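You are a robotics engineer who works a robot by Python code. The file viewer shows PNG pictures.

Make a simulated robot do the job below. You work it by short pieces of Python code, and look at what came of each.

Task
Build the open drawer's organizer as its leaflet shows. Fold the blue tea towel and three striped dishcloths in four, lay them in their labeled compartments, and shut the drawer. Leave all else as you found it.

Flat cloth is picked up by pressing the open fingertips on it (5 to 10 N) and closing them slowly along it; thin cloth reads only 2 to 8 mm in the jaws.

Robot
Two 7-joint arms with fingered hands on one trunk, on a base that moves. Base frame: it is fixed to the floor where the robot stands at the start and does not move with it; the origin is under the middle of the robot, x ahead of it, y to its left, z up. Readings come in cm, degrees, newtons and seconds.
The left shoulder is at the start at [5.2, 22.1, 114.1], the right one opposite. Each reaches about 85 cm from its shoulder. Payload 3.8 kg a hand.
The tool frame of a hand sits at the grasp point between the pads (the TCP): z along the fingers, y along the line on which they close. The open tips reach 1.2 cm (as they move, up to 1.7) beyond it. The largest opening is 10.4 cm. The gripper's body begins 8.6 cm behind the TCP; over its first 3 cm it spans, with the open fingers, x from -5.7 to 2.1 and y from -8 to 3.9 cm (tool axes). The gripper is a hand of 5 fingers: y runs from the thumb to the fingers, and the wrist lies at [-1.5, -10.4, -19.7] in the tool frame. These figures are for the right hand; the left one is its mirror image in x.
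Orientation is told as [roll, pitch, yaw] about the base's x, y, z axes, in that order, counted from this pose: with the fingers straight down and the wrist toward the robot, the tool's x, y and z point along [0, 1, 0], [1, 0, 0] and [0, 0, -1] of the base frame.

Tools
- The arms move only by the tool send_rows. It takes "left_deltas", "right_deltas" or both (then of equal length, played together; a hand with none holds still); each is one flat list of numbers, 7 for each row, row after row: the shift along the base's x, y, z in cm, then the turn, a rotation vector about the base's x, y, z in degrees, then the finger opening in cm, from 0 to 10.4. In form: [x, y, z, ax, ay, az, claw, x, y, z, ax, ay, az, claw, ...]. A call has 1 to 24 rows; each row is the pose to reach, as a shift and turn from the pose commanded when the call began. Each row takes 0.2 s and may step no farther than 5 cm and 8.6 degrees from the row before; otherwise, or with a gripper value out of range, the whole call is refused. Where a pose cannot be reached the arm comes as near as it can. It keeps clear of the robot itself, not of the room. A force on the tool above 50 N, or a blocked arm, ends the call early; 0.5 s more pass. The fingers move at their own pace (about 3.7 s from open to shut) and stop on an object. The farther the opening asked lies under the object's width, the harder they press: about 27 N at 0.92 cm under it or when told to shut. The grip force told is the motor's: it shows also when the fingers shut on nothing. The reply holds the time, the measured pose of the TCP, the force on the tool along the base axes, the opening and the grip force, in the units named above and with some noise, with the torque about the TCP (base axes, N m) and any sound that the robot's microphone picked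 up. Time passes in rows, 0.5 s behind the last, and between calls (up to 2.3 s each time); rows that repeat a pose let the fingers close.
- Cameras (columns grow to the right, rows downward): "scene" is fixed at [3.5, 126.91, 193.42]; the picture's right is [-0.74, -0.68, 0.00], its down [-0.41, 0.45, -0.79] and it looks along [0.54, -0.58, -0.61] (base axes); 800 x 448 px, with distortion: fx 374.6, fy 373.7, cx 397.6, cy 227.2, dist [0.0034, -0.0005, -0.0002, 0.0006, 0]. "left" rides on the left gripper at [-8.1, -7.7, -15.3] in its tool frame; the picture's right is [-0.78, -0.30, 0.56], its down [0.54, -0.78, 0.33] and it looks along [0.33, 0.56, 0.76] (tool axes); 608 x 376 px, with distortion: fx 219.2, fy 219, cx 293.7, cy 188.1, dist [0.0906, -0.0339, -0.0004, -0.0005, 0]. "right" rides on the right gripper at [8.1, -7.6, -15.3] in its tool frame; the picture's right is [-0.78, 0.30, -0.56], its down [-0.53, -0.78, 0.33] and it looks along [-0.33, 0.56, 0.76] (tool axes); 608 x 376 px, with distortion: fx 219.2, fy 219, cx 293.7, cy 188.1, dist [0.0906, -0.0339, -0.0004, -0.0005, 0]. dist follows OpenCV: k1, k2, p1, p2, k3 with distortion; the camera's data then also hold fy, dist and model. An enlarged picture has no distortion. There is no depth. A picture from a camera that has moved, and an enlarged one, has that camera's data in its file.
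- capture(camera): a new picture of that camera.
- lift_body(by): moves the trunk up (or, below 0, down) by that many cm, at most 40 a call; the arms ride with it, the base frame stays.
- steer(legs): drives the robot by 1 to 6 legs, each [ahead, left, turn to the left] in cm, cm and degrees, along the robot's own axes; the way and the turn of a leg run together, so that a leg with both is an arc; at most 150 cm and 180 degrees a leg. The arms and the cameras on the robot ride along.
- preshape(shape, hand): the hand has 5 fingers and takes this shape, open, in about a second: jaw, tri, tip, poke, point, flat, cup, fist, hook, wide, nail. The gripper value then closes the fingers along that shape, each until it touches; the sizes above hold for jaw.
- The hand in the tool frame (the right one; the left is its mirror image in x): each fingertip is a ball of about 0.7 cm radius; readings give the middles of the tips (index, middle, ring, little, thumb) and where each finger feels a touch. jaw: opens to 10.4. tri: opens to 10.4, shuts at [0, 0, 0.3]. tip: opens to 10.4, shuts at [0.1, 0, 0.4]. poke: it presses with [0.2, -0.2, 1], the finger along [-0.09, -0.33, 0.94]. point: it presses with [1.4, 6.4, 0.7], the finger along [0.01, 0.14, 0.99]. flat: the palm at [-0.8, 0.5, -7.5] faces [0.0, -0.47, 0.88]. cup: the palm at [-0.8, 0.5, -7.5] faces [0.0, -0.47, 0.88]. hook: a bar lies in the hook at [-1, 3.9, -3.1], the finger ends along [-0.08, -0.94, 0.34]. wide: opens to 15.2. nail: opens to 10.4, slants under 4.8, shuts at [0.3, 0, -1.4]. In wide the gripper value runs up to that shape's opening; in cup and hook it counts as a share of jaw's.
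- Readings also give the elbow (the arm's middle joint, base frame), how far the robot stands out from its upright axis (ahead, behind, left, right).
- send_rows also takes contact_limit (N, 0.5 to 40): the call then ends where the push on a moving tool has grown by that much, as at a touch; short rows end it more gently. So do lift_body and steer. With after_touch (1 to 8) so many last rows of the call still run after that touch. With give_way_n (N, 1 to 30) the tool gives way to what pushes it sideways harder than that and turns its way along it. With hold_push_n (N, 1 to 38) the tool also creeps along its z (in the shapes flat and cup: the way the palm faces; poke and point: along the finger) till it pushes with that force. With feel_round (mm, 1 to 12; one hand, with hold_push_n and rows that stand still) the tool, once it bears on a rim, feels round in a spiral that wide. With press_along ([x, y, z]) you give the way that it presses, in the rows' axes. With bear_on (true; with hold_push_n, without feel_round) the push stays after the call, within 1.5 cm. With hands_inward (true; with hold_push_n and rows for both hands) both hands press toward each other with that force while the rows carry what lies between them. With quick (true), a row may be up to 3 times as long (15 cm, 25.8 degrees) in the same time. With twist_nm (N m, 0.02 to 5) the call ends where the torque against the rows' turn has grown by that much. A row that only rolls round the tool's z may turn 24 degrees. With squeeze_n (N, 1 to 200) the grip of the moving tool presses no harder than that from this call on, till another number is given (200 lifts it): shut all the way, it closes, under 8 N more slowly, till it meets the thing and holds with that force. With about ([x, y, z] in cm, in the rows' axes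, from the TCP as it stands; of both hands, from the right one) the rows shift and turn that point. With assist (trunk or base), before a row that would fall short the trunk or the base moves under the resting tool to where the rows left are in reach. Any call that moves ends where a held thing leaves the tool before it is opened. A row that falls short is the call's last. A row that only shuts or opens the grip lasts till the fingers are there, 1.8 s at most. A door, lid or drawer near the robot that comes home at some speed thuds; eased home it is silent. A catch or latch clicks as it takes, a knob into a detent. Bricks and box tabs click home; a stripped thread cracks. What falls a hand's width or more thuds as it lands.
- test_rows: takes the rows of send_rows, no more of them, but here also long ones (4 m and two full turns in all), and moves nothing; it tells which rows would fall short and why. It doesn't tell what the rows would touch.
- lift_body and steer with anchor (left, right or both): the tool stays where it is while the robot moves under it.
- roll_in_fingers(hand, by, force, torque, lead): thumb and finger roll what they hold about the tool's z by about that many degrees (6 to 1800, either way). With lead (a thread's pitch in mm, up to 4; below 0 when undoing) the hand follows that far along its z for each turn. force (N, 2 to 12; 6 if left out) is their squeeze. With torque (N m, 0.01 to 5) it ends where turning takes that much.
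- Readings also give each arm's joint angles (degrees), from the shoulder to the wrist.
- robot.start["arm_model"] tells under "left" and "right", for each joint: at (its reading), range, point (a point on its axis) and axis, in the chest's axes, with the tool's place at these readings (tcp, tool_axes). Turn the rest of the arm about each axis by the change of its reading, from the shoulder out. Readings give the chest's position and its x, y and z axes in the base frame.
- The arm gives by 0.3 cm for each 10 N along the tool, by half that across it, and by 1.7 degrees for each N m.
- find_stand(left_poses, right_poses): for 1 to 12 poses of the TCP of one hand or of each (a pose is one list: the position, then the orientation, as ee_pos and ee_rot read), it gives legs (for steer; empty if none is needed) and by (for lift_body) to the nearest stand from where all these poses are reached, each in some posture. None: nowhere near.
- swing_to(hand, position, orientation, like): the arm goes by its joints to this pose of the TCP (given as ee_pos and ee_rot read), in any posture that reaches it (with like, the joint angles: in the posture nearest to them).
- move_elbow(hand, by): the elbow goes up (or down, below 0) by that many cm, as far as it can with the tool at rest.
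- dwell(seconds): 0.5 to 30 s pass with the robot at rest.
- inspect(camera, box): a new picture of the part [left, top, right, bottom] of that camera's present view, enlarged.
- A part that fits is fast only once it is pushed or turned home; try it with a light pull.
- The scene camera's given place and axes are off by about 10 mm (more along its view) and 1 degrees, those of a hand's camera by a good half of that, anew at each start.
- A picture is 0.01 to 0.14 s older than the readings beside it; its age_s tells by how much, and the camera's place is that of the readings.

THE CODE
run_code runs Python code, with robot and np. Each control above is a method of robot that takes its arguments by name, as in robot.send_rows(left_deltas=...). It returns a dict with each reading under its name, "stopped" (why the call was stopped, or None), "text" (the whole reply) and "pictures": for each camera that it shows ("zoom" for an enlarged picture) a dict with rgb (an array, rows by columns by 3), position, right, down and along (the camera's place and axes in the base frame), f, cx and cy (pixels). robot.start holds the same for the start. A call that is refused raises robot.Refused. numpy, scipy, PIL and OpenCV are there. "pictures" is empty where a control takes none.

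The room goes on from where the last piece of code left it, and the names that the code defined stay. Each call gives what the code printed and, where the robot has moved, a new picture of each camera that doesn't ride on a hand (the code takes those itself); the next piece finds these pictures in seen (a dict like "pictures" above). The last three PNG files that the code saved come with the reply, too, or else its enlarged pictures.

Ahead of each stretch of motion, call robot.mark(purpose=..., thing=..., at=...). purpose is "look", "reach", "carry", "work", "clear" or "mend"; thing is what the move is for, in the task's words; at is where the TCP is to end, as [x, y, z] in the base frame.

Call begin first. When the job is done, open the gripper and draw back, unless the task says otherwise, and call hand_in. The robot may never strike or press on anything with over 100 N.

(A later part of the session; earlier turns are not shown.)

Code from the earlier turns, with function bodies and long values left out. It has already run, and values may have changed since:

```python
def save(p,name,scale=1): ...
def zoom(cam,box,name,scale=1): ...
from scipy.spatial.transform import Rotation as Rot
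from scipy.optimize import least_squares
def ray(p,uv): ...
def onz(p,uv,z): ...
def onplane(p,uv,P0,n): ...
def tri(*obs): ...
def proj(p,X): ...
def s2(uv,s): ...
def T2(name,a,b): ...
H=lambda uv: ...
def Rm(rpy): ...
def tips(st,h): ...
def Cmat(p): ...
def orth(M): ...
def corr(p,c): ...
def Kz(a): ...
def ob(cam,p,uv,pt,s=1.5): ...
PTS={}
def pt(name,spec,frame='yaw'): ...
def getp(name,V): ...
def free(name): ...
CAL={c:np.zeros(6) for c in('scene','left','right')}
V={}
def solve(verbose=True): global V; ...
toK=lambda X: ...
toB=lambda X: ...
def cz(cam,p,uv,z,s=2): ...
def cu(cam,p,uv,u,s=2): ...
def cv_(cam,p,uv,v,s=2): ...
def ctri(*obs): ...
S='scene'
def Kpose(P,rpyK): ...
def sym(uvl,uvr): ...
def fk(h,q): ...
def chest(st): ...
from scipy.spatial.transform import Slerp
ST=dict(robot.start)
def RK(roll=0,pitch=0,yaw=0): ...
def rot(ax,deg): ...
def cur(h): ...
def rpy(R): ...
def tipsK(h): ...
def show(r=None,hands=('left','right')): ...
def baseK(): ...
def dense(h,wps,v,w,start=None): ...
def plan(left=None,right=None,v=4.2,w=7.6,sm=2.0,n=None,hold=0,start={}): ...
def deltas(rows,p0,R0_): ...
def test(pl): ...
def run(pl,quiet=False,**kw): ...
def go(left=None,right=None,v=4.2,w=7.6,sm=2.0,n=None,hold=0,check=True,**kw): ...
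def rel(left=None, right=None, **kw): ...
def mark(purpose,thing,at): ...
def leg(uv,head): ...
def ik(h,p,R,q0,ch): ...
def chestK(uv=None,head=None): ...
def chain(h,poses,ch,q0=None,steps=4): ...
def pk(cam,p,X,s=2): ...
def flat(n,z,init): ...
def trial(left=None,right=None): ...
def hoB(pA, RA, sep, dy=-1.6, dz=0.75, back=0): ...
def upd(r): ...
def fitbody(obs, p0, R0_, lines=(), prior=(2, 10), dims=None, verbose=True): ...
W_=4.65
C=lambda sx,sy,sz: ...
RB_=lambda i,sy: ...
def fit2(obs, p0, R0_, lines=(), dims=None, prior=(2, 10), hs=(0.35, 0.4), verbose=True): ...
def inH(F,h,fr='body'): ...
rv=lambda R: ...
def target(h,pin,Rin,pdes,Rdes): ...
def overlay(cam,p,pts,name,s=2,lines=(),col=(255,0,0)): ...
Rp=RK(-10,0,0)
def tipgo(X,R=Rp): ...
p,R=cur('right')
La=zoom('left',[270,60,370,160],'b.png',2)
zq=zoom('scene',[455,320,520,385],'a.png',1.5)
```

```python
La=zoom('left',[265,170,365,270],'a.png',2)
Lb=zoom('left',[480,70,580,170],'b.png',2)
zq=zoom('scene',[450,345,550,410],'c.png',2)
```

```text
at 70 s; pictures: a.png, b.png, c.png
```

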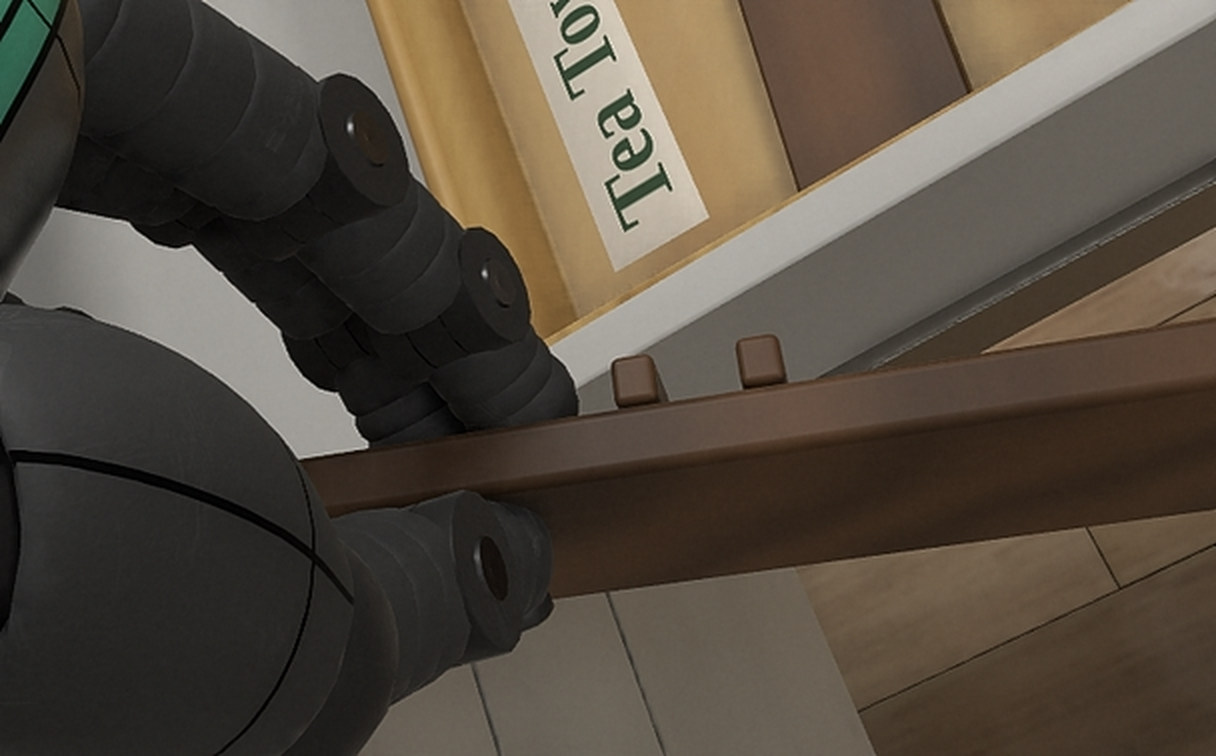

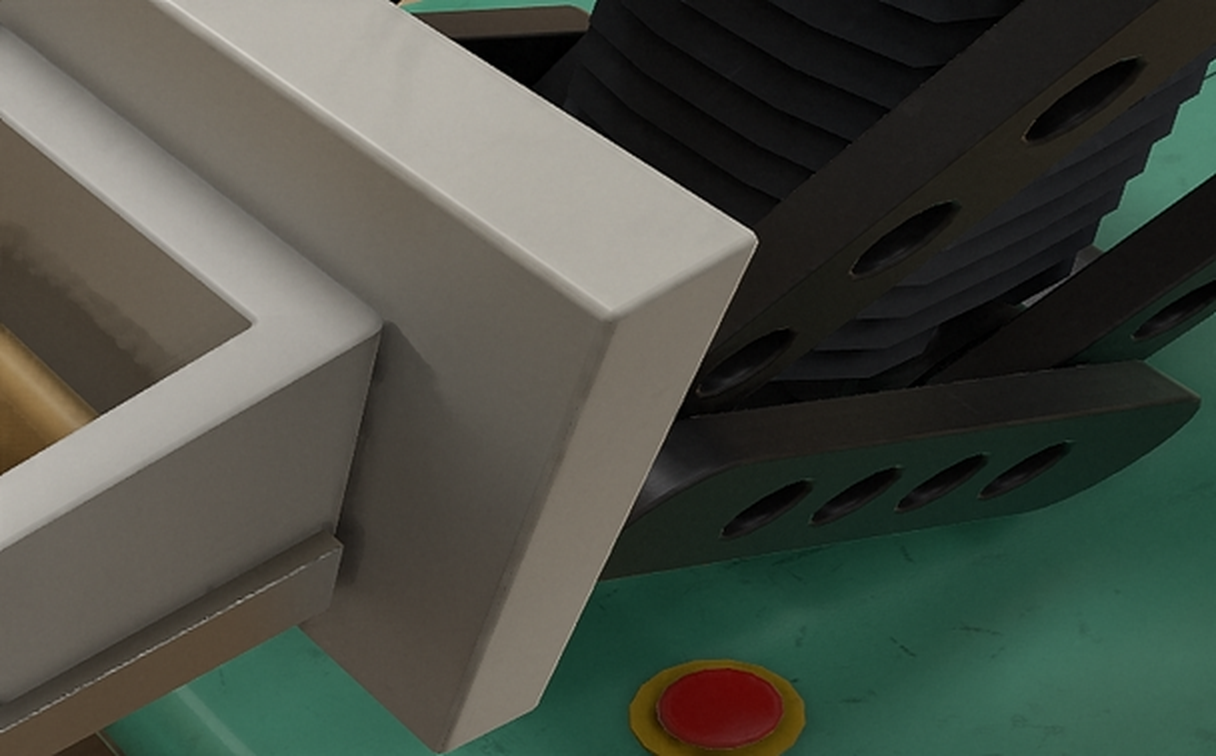

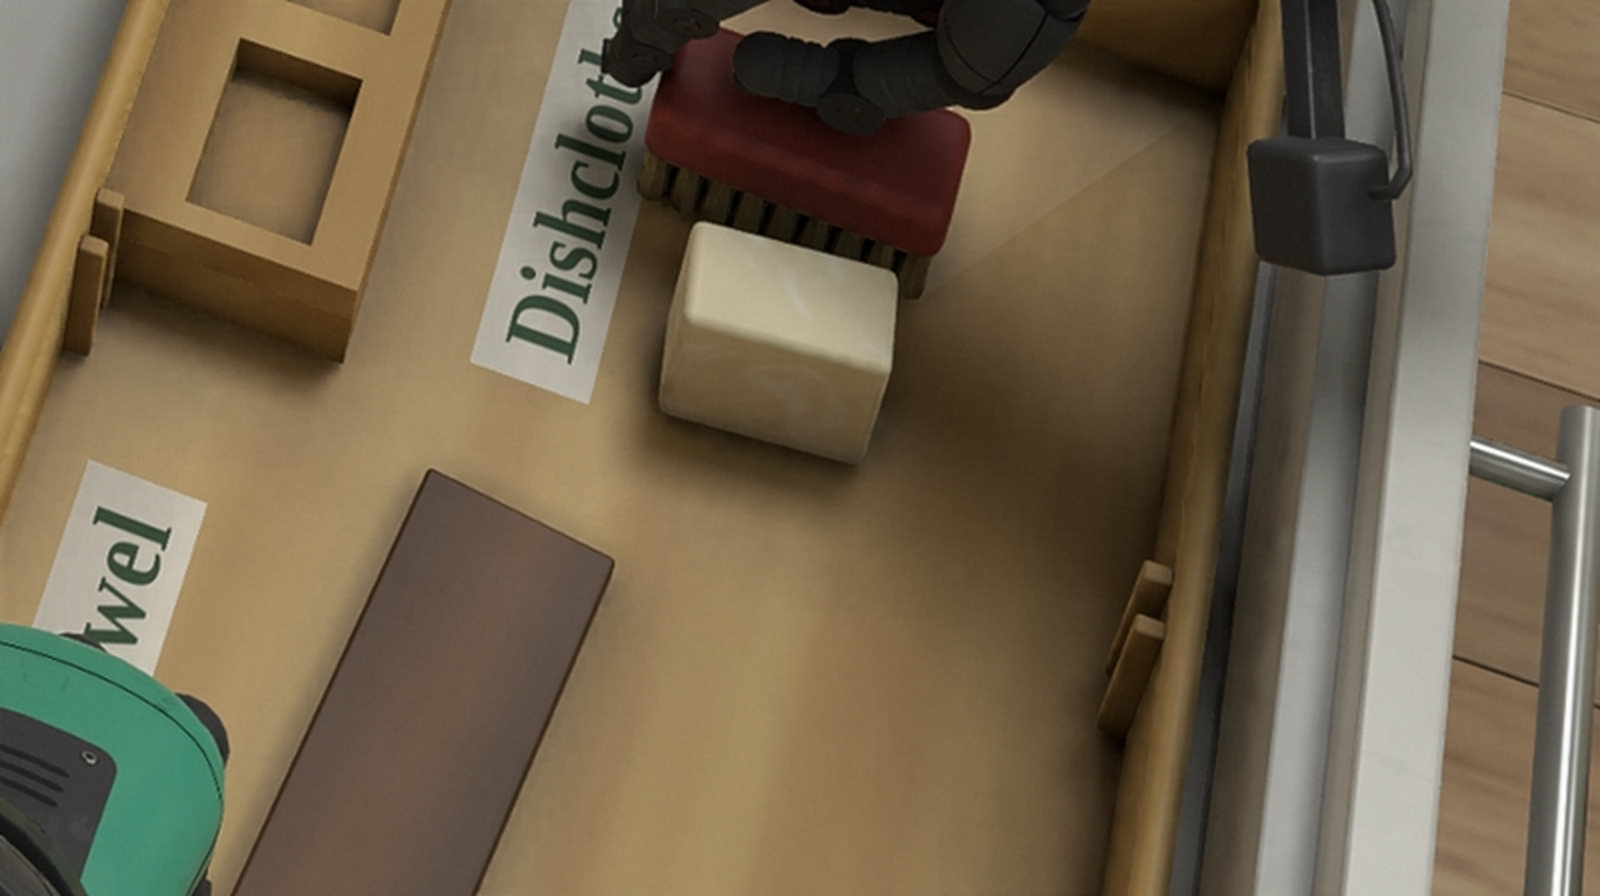

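```python
Lc=zoom('left',[270,130,530,290],'a.png',2)
Lf=robot.capture(camera='left')['pictures']['left']; save(Lf,'b.png',2)
zq2=zoom('scene',[410,390,510,448],'c.png',1.5)
print(ST['left_fingertips'],ST['left_touch'],ST['left_opening'])
```

```text
[[-0.7, 0.61, 0.3], [0.63, 0.93, 0.4], [2.49, -0.37, -6.52], [3.72, -0.6, -7.04], [0.28, -0.89, 0.24]] [[-0.6, 0.17, 0.35], [0.79, 0.46, 0.36], None, None, [0.16, -0.43, 0.29]] 0.06
at 70 s; pictures: a.png, b.png, c.png
```

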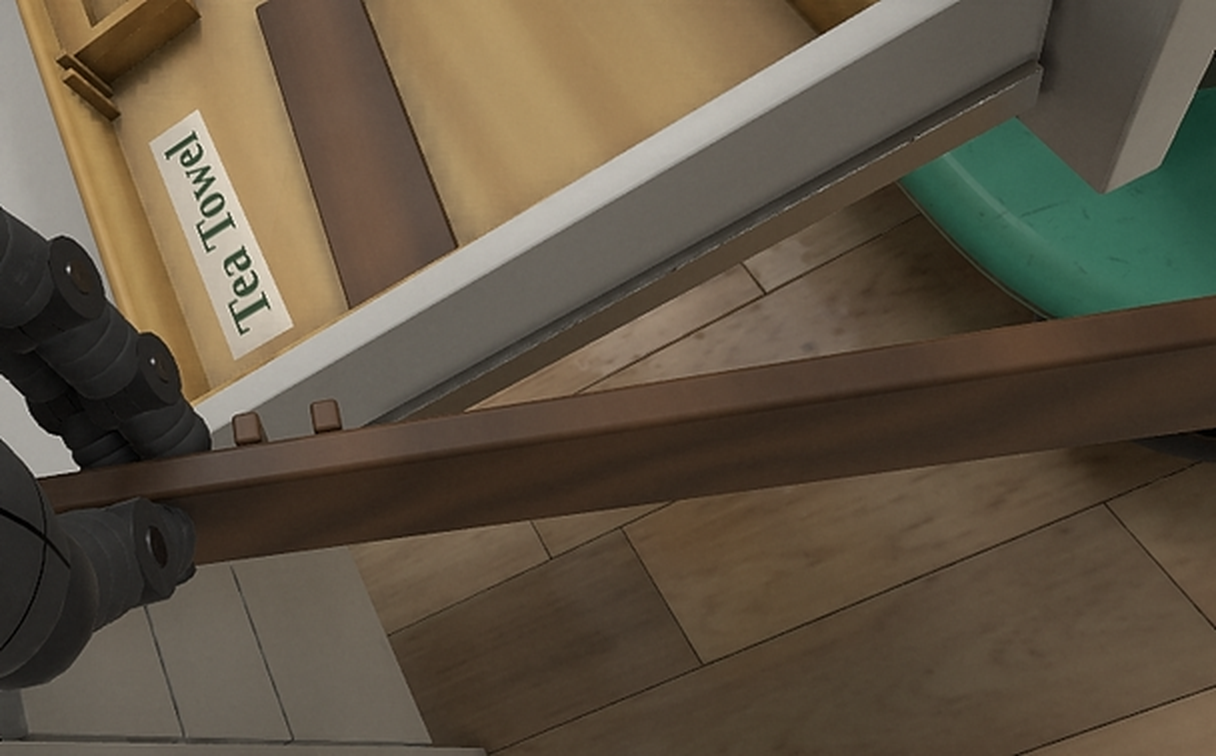

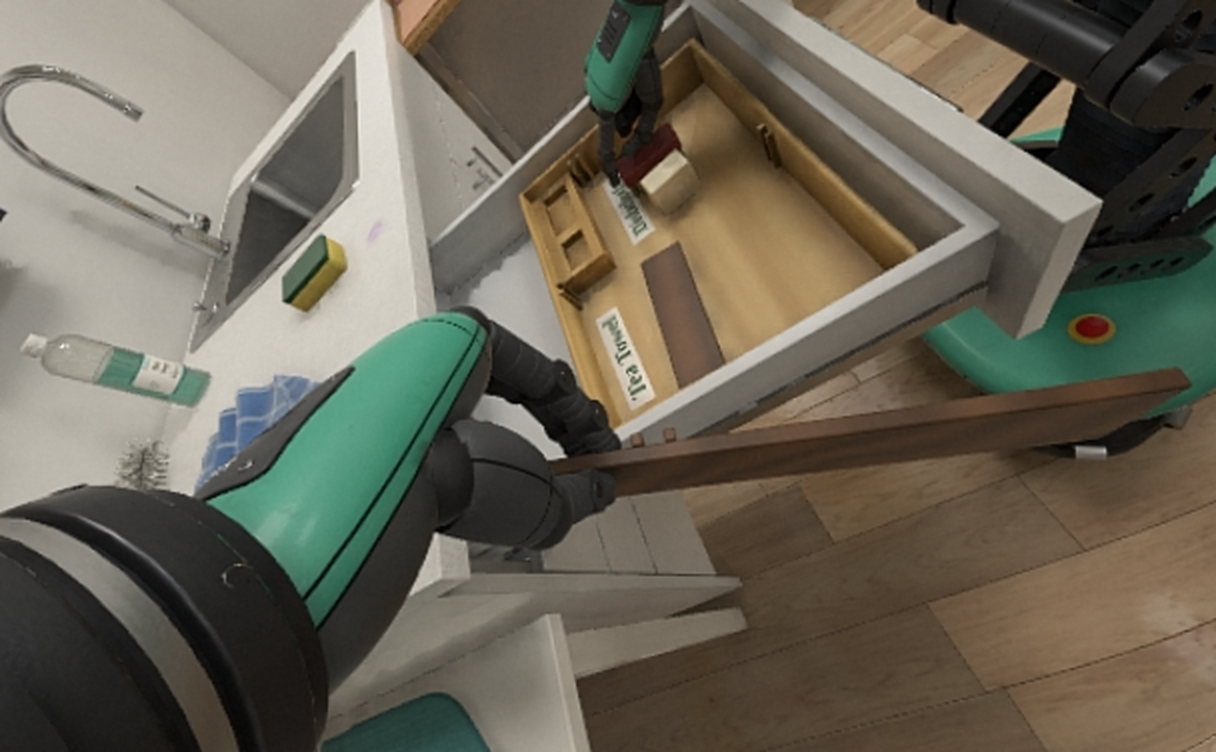

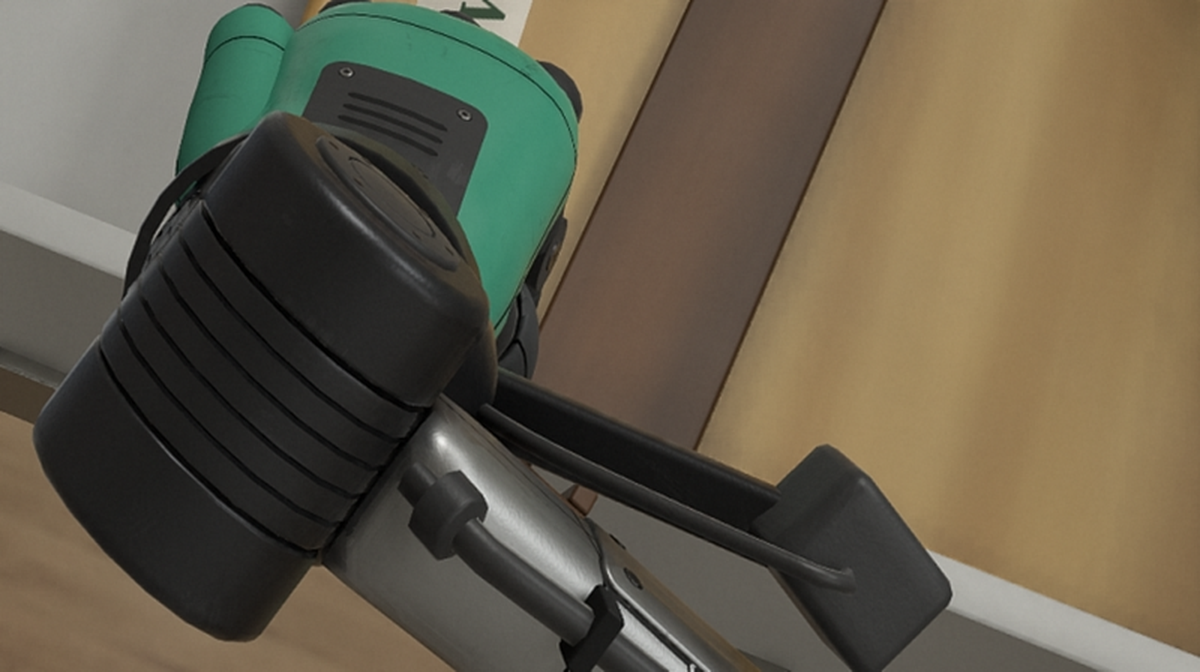

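```python
Ld=zoom('left',[500,160,608,240],'a.png',2)
def boardfit(obs,lines,dims={'L':(25.45,.03),'T':(.62,.02),'r':(0.05,.03)},pin=(-7.55,0,1.68),Rin=None):
    p,R=cur('left'); Rin=rot([1,0,0],90) if Rin is None else Rin
    F,D=fit2(obs,p+R@np.array(pin),R@Rin,lines,dims=dims,prior=(3,20)); pi,Ri=inH(F,'left')
    print('in hand',pi,rv(Ri@rot([1,0,0],-90))); return F,pi,Ri
ob2=[('left',La,(632,358),'body',RB_(0,-1)),('left',La,(757,338),'body',RB_(1,-1)),('left',Lf,(1176,368),'body',C(-1,-1,-1),.1),('left',Lf,(1191,385),'body',C(-1,-1,1),.1)]
ln2=[('left',pic,uv,'body',C(1,sy,sz),C(-1,sy,sz)) for pic,uv,sy,sz in [(La,(302,459),-1,-1),(La,(1215,319),-1,-1),(Lc,(1215,296),-1,-1),(La,(335,512),-1,1),(La,(1215,383),-1,1),(Lc,(1215,343),-1,1),(La,(556,598),1,1),(La,(1215,510),1,1),(Lc,(1215,428),1,1)]]
F,pin,Rin=boardfit(ob2,ln2)
print('pinch in board',Rin.T@(np.array([0,0,.3])-pin))
print('ribs',[cz(S,zq,uv,81.44) for uv in [(93,243),(110,199),(1149,628),(1157,573)]],'short',[cz(S,zq,uv,77.8) for uv in [(430,468),(615,561)]])
```

```text
res/sig [-0.5, 0.6, 0.6, 0.5, 0.6, 0.6, -0.3, 0.3, -0.2, -0.0, 0.5, -0.6, -0.7, -1.3, 0.4, -0.1, -0.4] {'L': 25.45, 'T': 0.64, 'r': 0.05}
left off [-0.02 -0.02  0.02 -0.    0.01  0.01] right off [-0. -0.  0.  0.  0. -0.]
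in hand [-6.26 -1.86  3.91] [ 1.24 22.09 13.41]
pinch in board [ 7.4  -0.96 -0.19]
ribs [array([60.85, 40.03, 81.44]), array([60.8 , 38.67, 81.44]), array([35.6 , 40.49, 81.44]), array([35.59, 39.02, 81.44])] short [array([51.91, 40.43, 77.8 ]), array([47.25, 41.14, 77.8 ])]
at 70 s; pictures: a.png
```

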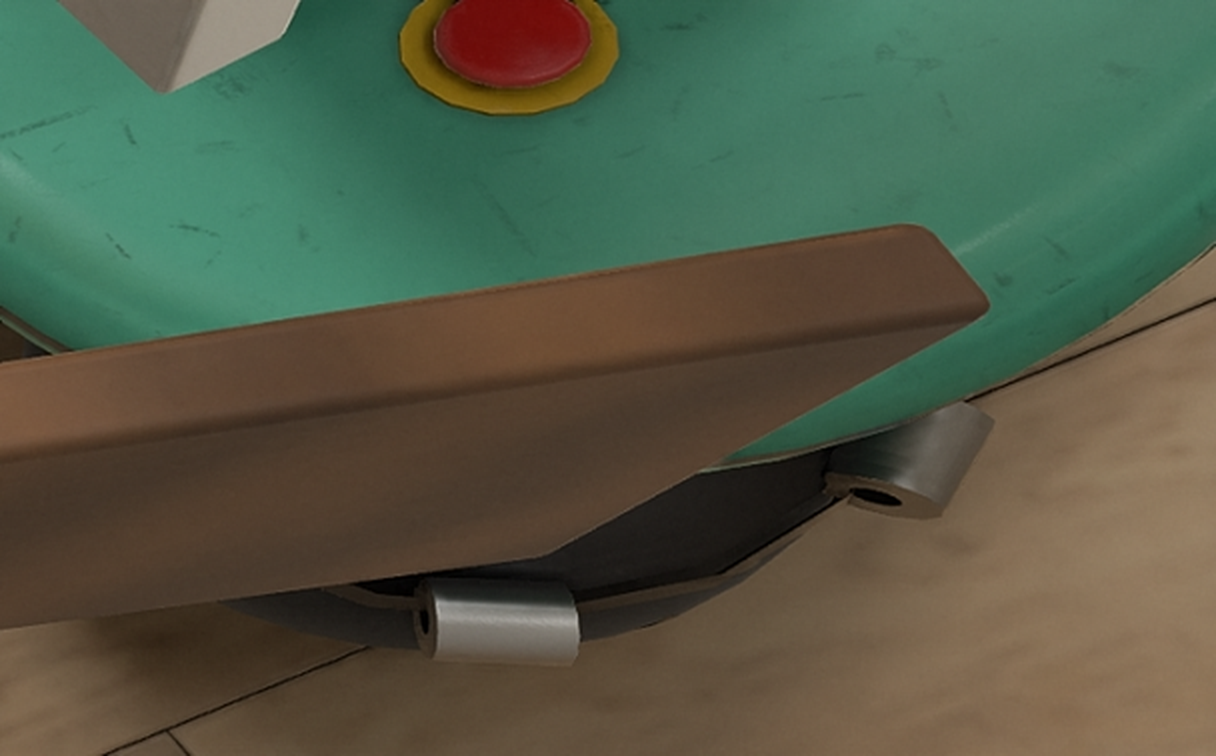

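```python
RB0=np.array([[1,0,0],[0,0,-1],[0,1,0.]]).T
def boardpose(c,yaw,tilt): return np.array(c,float), Kz(yaw)@rot([0,1,0],-tilt)@RB0   # tilt>0: near end down
def handfor(pb,Rb,pin,Rin): R=Rb@Rin.T; return pb-R@pin,R
pbh,Rbh=boardpose([48.2,39.55,87.6],-0.9,5)
ph,Rh=handfor(pbh,Rbh,pin,Rin); print(ph,rpy(Rh))
p,R=cur('left'); pr,Rr=cur('right')
Rmid=Slerp([0,1],Rot.from_matrix([R,Rh]))(0.8).as_matrix()
mark('carry','long divider',ph)
pl=plan(left=[(p+[0,-4,2],Rmid,0),((55.5,44,96),Rh,0),(ph,Rh,0)],right=[(pr+[0.6,0,6],Rr,0),((45,19,97),RK(0,0,30),0)],v=3.5,w=6)
if test(pl): r=run(pl,squeeze_n=16)
print(ST['left_fingertips'])
zq=zoom('scene',[450,335,550,405],'c.png',2)
Lf=zoom('left',[250,80,608,300],'a.png',2)
Rf=zoom('right',[20,40,320,240],'b.png',2)
```

```text
[55.57 39.27 89.48] [-17.17   0.19 -77.52]
14 rows: every row is in reach
t 73.6 stopped: None
left_touch: [[-0.79, 0.54, 0.39], [0.74, 0.33, 0.37], -, -, [-0.03, -0.38, 0.3]] | left joints allow a turn about the tool's z of: [20.0, -150.0] | right joints allow a turn about the tool's z of: [340.0, 0.0]
left [55.57 39.28 89.51] rpy [-17.1   0.3 -77.4] F [ 0.5 -0.1 -0.5] T [ 0.05  0.02 -0.07] open 0.18 grip 16.3 elb [ 32.  66. 103.] q [71, 11, -46, 58, 83, -86, -37]
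right [44.98 18.99 97.03] rpy [-0.2  0.  29.7] F [ 0.2  0.1 -0.4] T [ 0.    0.   -0.01] open 0.0 grip 0.1 elb [ 12.  -9. 115.] q [104, 79, -91, 126, -99, 58, -160]
[[-0.85, 0.88, 0.44], [0.78, 0.84, 0.29], [2.49, -0.37, -6.52], [3.72, -0.6, -7.04], [-0.01, -0.94, 0.3]]
at 74 s; pictures: scene, c.png, a.png, b.png
```

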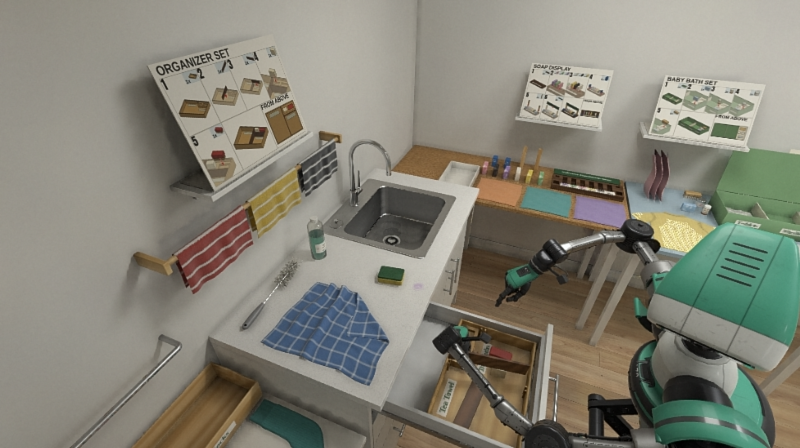

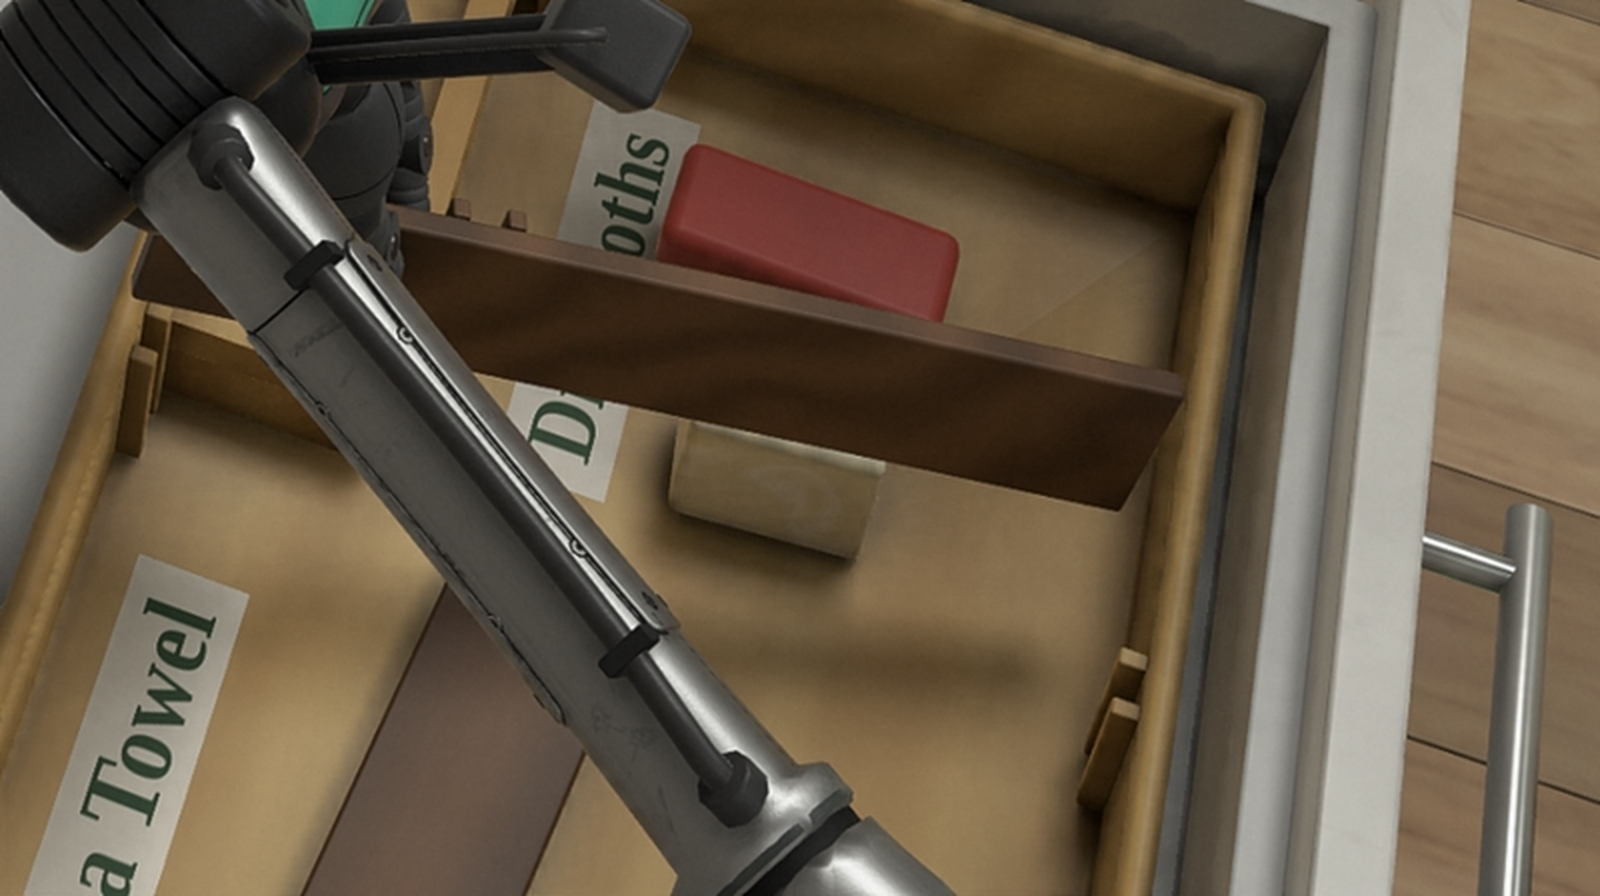

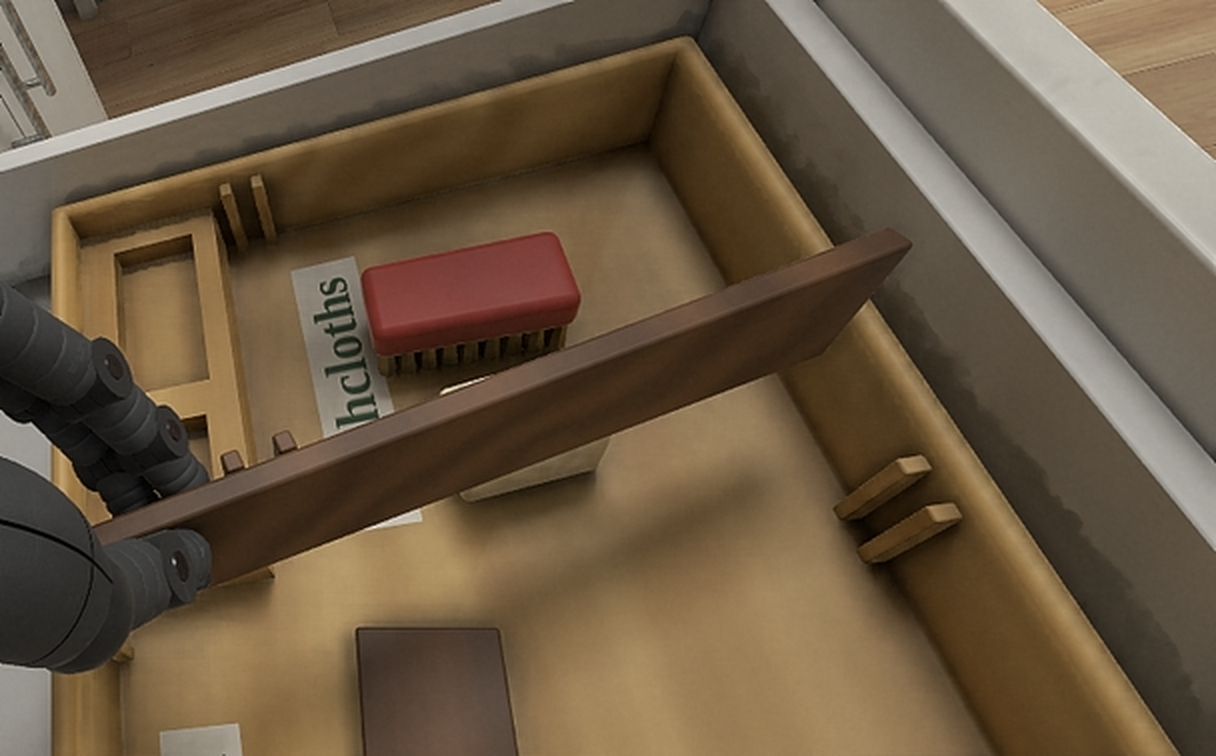

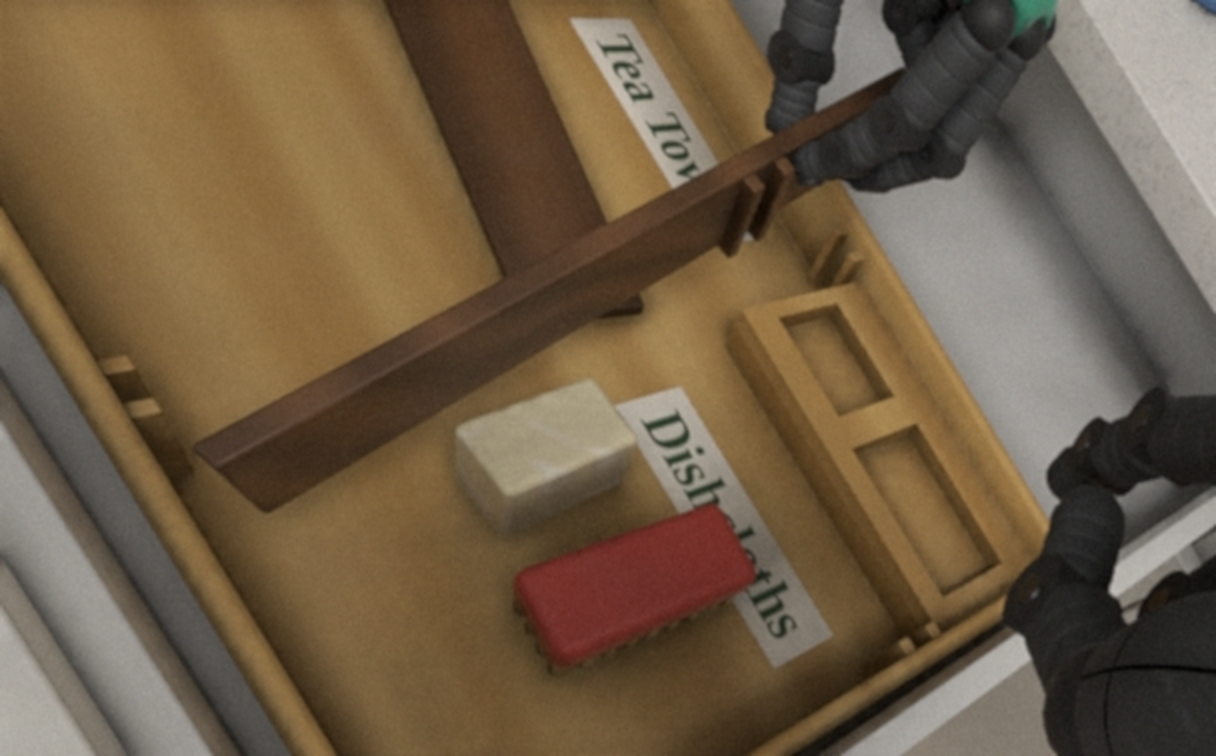

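```python
OC=np.array([47.9,39.4,0])
def fit3(obs,p0,R0_,lines=(),dims=None,prior=(3,20),hs=(0.5,0.5),verbose=True):
    dims=dims or {}; dn=list(dims); hp={h:cur(h) for h in('left','right')}
    pcs={id(o_[1]):corr(o_[1],CAL[o_[0]]) for o_ in list(obs)+list(lines)}
    def un(x):
        F={'world':(np.zeros(3),np.eye(3)),'body':(np.array(p0)+x[:3],Rot.from_rotvec(np.radians(x[3:6])).as_matrix()@R0_)}
        for i,h in enumerate(('left','right')):
            y=x[6+6*i:12+6*i]; F[h]=(hp[h][0]+y[:3],Rot.from_rotvec(np.radians(y[3:])).as_matrix()@hp[h][1])
        M=Kz(x[20]); F['org']=(OC+[x[18],x[19],0]-M@OC,M)
        return F,{k:dims[k][0]+x[21+i] for i,k in enumerate(dn)}
    def f(x):
        F,D=un(x); r=[]
        def W(cam,fr,b):
            X=F[fr][0]+F[fr][1]@np.array(b(D) if callable(b) else b,float)
            if cam!='scene': X=hp[cam][0]+hp[cam][1]@(F[cam][1].T@(X-F[cam][0]))
            return toB(X)
        for o_ in obs:
            cam,pic,uv,fr,b=o_[:5]; sg=o_[5] if len(o_)>5 else 0.05
            q=pcs[id(pic)];X=W(cam,fr,b); k=np.linalg.norm(X-q['position'])/q['f']/sg
            r+=list((proj(q,X)[0]-H(uv))*k)
        for cam,pic,uv,fr,a,b in lines:
            q=pcs[id(pic)]; o_,v=ray(q,H(uv)); A,B=W(cam,fr,a),W(cam,fr,b); n=np.cross(v,B-A); r.append((A-o_)@n/np.linalg.norm(n)/0.05)
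        return np.concatenate([r,x[:3]/prior[0],x[3:6]/prior[1],x[6:18]/np.array(([hs[0]]*3+[hs[1]]*3)*2),x[18:21]/2,[x[21+i]/dims[k][1] for i,k in enumerate(dn)]])
    s=least_squares(f,np.zeros(21+len(dn)),loss='soft_l1'); F,D=un(s.x)
    if verbose:
        print('res/sig',(s.fun[:2*len(obs)+len(lines)]).round(1).tolist(),{k:round(float(v),2) for k,v in D.items()})
        print('left off',s.x[6:12],'right off',s.x[12:18],'org',s.x[18:21])
    return F,D
OPT={n:np.array([V[n+'u'],V[n+'v'],V['zrib']]) for n in('rF1','rF2','rN1','rN2','rR1','rR2')}
for n in('pFR','pNR','pFL','pNL','qFR','qNR','qFL','qNL','lFR','lNR','tFR','tFL','bNL','bNLb'): OPT[n]=np.array([V[s] for s in PTS[n][0]])
def O(cam,pic,d): return [(cam,pic,uv,'org',OPT[n]) for n,uv in d.items()]
def report(F,L=25.45):
    p,R=inH(F,'org'); print('board in org: centre',p,'rot',rv(R@RB0.T))
    for nm,sx in(('near',-1),('far',1)): print(nm,'bottom',p+R@[sx*L/2,W_/2,0],'top',p+R@[sx*L/2,-W_/2,0])
    pi,Ri=inH(F,'left'); print('in hand',pi,rv(Ri@rot([1,0,0],-90)))
dimsL={'L':(25.45,.15),'T':(.62,.02),'r':(0.05,.1)}
ob2=O(S,zq,{'rF1':(144,354),'rF2':(160,311),'rN1':(1124,707),'rN2':(1132,657),'tFR':(141,555)})
ob2+=O('left',Lf,{'rN1':(945,513),'rN2':(916,463),'rR1':(225,188),'rR2':(257,180),'pFR':(113,254),'pNR':(192,233),'pNL':(211,379),'lFR':(291,270),'lNR':(354,256),'tFR':(159,732)})
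ob2+=O('right',Rf,{'rN1':(117,365),'rN2':(143,407),'rF1':(838,240),'rF2':(856,259),'qNL':(780,317),'qFL':(837,303),'qNR':(839,416),'qFR':(895,397),'pNL':(853,449),'pFL':(918,424),'pNR':(944,595),'pFR':(1003,562),'lFR':(832,637),'lNR':(774,667),'tFL':(630,17)})
ob2+=[(S,zq,(1118,510),'body',C(-1,1,1)),(S,zq,(1184,396),'body',C(-1,-1,1)),(S,zq,(1186,375),'body',C(-1,-1,-1)),(S,zq,(133,297),'body',C(1,1,1)),(S,zq,(462,199),'body',RB_(0,-1)),(S,zq,(516,211),'body',RB_(1,-1)),
 ('left',Lf,(891,226),'body',C(-1,-1,-1)),('left',Lf,(914,244),'body',C(-1,-1,1)),('left',Lf,(820,355),'body',C(-1,1,1)),('left',Lf,(229,453),'body',RB_(0,-1)),('left',Lf,(280,434),'body',RB_(1,-1)),
 ('right',Rf,(192,445),'body',C(-1,-1,1)),('right',Rf,(213,466),'body',C(-1,-1,-1)),('right',Rf,(267,513),'body',C(-1,1,-1)),('right',Rf,(731,254),'body',RB_(1,1)),('right',Rf,(758,238),'body',RB_(0,1))]
p,R=cur('left')
F,D=fit3(ob2,p+R@pin,R@Rin,dims=dimsL); report(F)
```

```text
res/sig [0.4, 0.1, 0.3, -0.1, 0.1, -0.1, 0.2, 0.6, 0.0, -0.4, -0.0, -0.9, 0.0, 1.2, 0.0, 0.5, -0.3, 0.5, 0.9, -0.7, -0.6, 0.4, -1.7, -0.8, -0.7, 0.9, -0.1, -0.3, 0.5, -0.6, 0.4, -0.5, -0.5, -0.0, 4.3, -9.8, 1.5, -2.7, -1.0, 1.5, 0.7, 0.5, 0.3, 0.7, -0.1, -0.3, -0.9, -0.1, -1.3, -0.6, -0.8, 2.1, -0.7, 0.8, 1.0, -2.7, 0.5, -0.2, -1.0, 1.1, -0.1, -0.5, -0.9, 0.1, -4.4, -0.2, 0.6, -1.4, -0.1, 1.3, 0.7, 1.3, 0.4, 1.5, -0.3, -0.2, 1.1, -1.3, -0.3, 0.2, 0.3, 0.0, -0.3, 0.8, 1.0, 0.4, -0.9, -0.8, 0.3, 0.2, 0.9, -0.4] {'L': 25.63, 'T': 0.64, 'r': 0.03}
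left off [ 0.13  0.46 -0.25 -0.05  0.21  0.73] right off [ 0.23 -0.09  0.22  1.07  0.59 -0.35] org [ 0.36  0.11 -0.58]
board in org: centre [48.23 37.74 86.21] rot [ 5.03 -7.92 14.82]
near bottom [36.34 34.82 82.04] top [35.76 34.34 86.63]
far bottom [60.7  41.15 85.79] top [60.12 40.67 90.38]
in hand [-6.12  0.2   5.1 ] [ 3.56 25.75 -1.52]
at 74 s; pictures: none, as the robot has not moved
```

```python
def aim(F,pb,Rb,h='left'):
    # pb,Rb: wanted board pose in the organizer's frame -> told pose of the hand
    po,Ro=F['org']; pw=po+Ro@np.array(pb); Rw=Ro@Rb
    pin,Rin=inH(F,h); pt_,Rt=handfor(pw,Rw,pin,Rin); p,R=cur(h)
    return p+(pt_-F[h][0]),Rt@F[h][1].T@R
pb_,Rb_=boardpose([47.85,39.39,86.0],-0.2,1.5)
ph,Rh=aim(F,pb_,Rb_); print(ph,rpy(Rh))
p,R=cur('left')
r=go(left=[(ph+[0,0,0.8],Slerp([0,1],Rot.from_matrix([R,Rh]))(0.6).as_matrix(),0),(ph,Rh,0)],w=5,sm=1.5,check=False)
print(ST['left_fingertips'])
zq=zoom('scene',[450,335,550,405],'c.png',2)
Lf=zoom('left',[250,80,608,300],'a.png',2)
Rf=zoom('right',[20,40,320,240],'b.png',2)
```

```text
[55.77 39.18 88.37] [-23.97  -3.85 -92.3 ]
t 75.1 stopped: None
left_touch: [[-0.84, 0.43, 0.44], [0.69, 0.47, 0.26], -, -, [0.0, -0.34, 0.34]] | left joints allow a turn about the tool's z of: [0.0, 0.0]
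left [55.65 39.18 88.49] rpy [-23.5  -3.6 -91.3] F [ 0.7  0.1 -0.4] T [ 0.03  0.02 -0.07] open 0.18 grip 16.6 elb [ 33.  57. 110.] q [86, -6, -44, 12, 87, -96, -68]
[[-0.85, 0.88, 0.44], [0.73, 0.8, 0.27], [2.49, -0.37, -6.52], [3.72, -0.6, -7.04], [-0.01, -0.94, 0.3]]
at 75 s; pictures: scene, c.png, a.png, b.png
```

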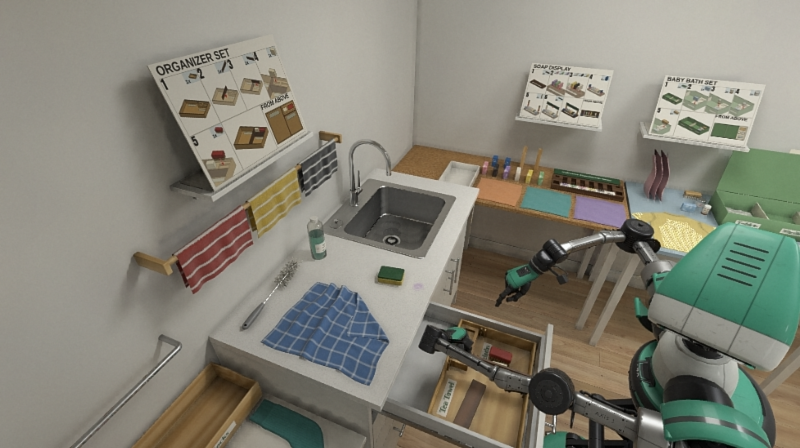

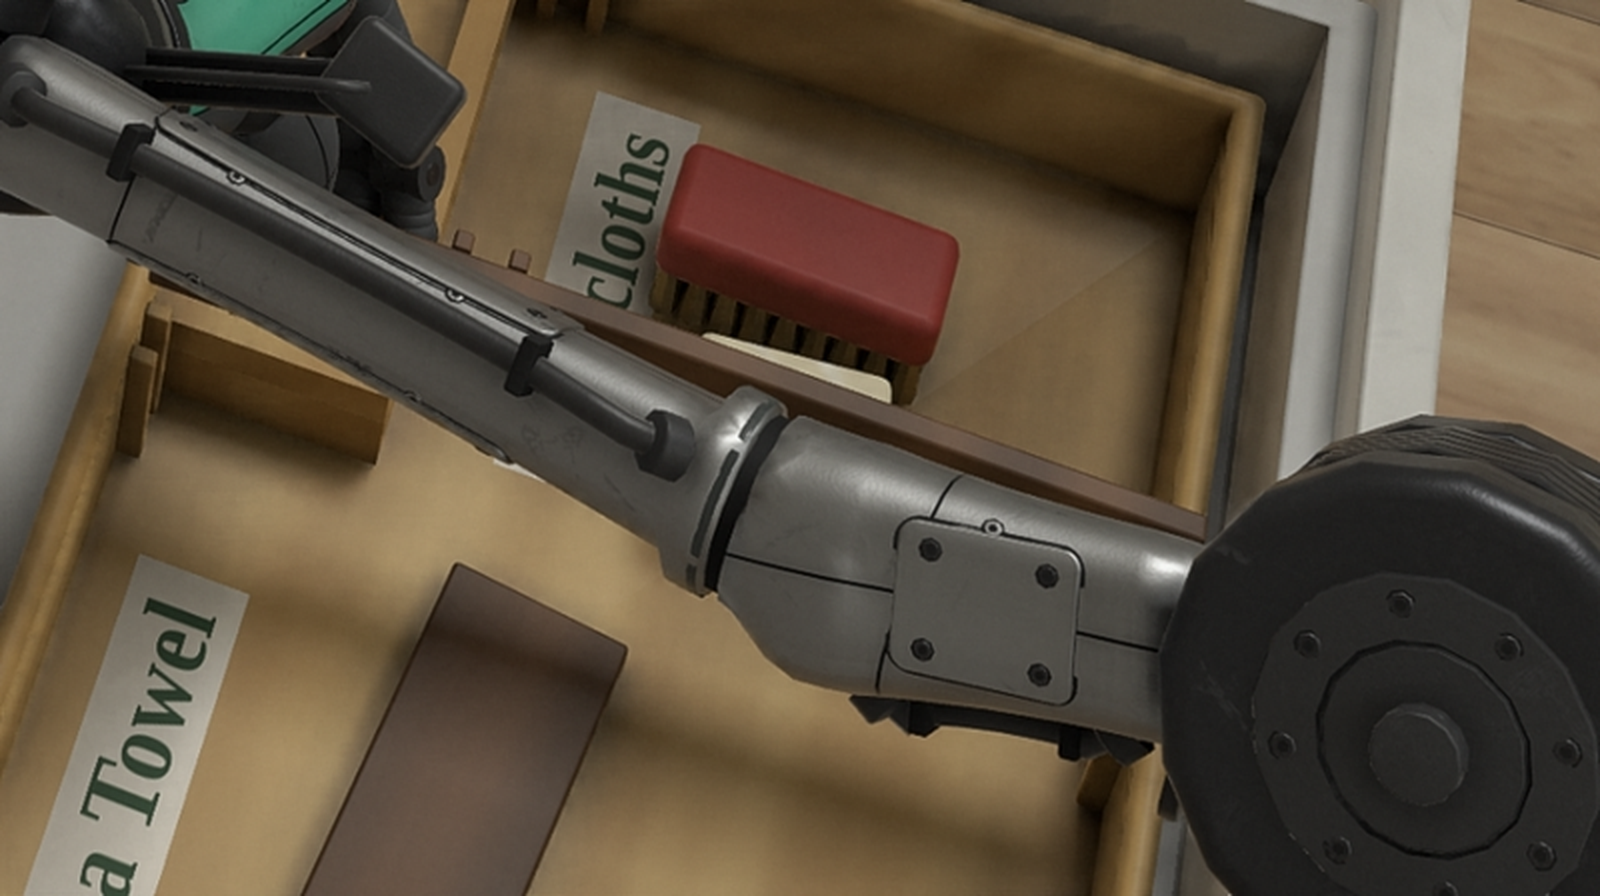

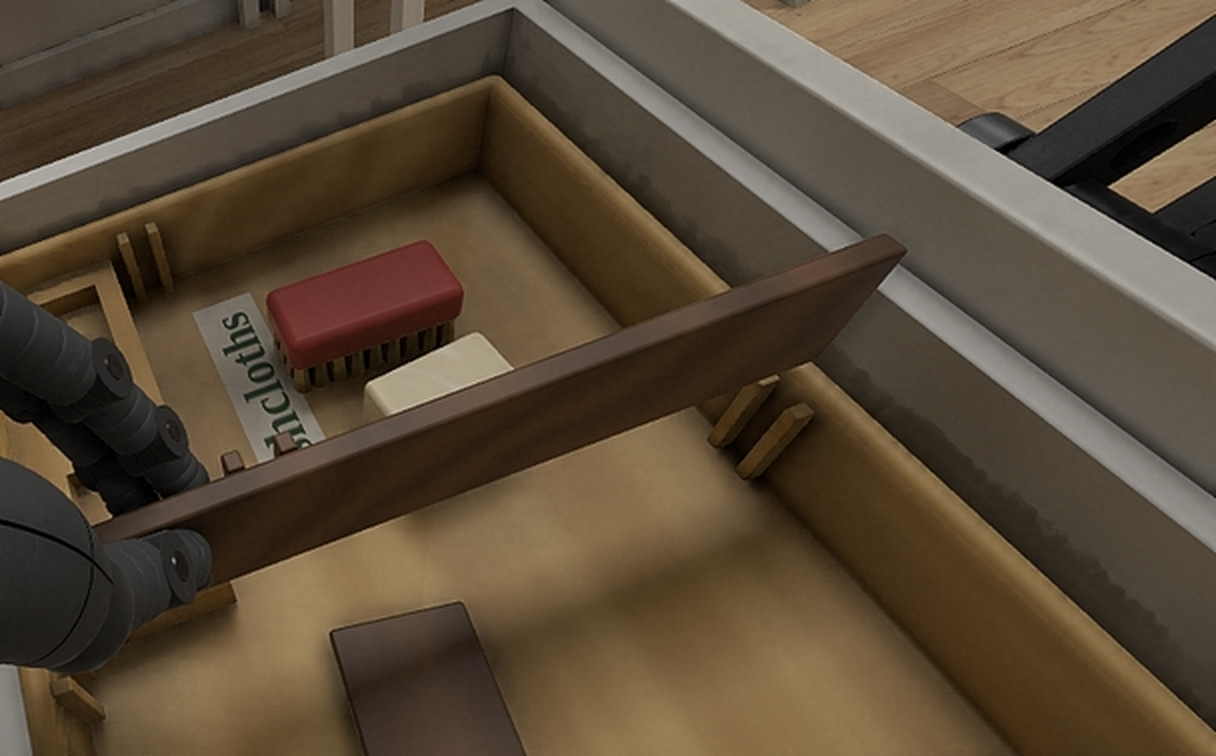

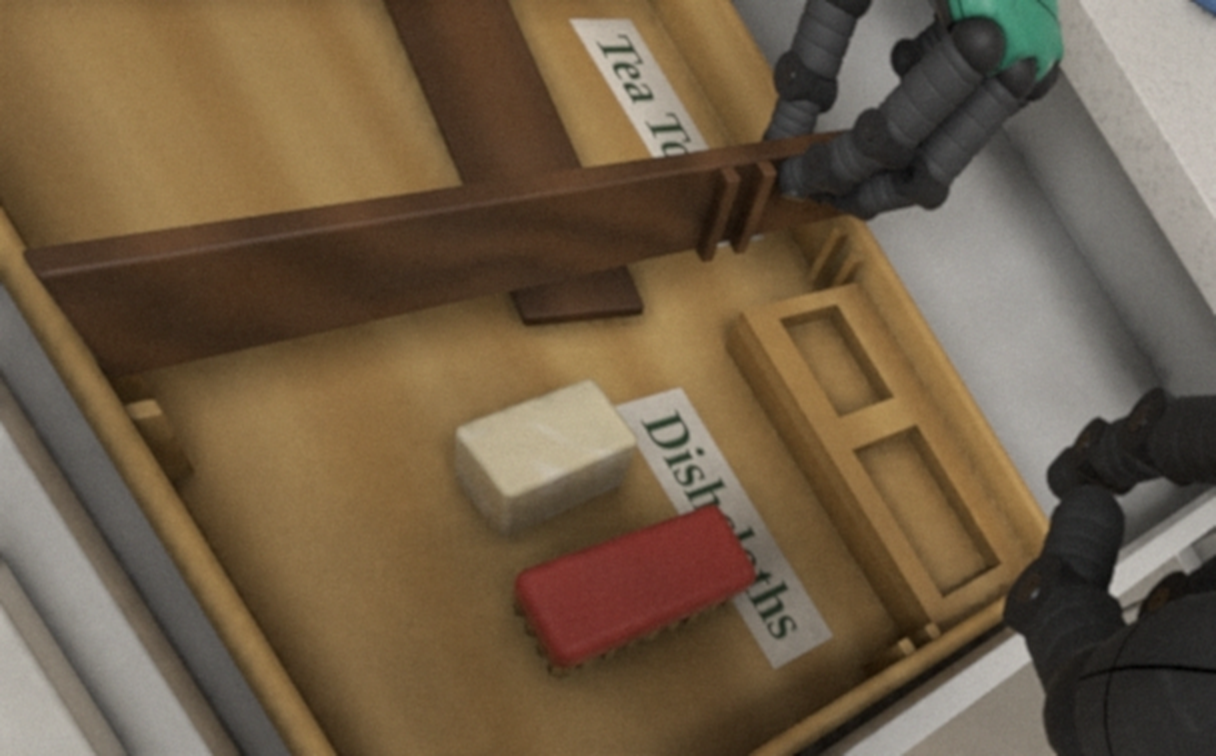

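```python
r=upd(robot.lift_body(by=-6,anchor='both')); show(r); print(chestK()[0],ST['chest axes'],ST['trunk travel left (down, up)'])
p,R=cur('left')
trial(left=[(p+[0,0,-4],R,0),(p+[0,0,-7.5],R,0)])
zq=zoom('scene',[450,335,550,405],'c.png',2)
Lf=zoom('left',[250,80,608,300],'a.png',2)
Rf=zoom('right',[20,40,320,240],'b.png',2)
```

```text
t 77.0 stopped: None
left_touch: [[-0.86, 0.51, 0.33], [0.51, 0.34, 0.27], -, -, [-0.06, -0.38, 0.26]]
left [55.76 39.23 88.52] rpy [-23.5  -3.6 -91.2] F [ 0.4  0.2 -0.8] T [ 0.    0.   -0.04] open 0.15 grip 16.3 elb [ 35.  64. 100.] q [84, 6, -46, 46, 93, -99, -47]
right [45.03 18.95 97.13] rpy [-0.3  0.1 29.5] F [ 0.4  0.1 -0.3] T [-0.    0.02  0.02] open 0.0 grip 0.1 elb [ 13. -10. 109.] q [116, 80, -85, 128, -90, 67, -160]
[  2.85  41.02 108.3 ] [[0.9116, 0.3419, -0.2282], [-0.3511, 0.9363, 0.0001], [0.2137, 0.0801, 0.9736]] [-16.0, 29.6]
every row is in reach
at 77 s; pictures: scene, c.png, a.png, b.png
```

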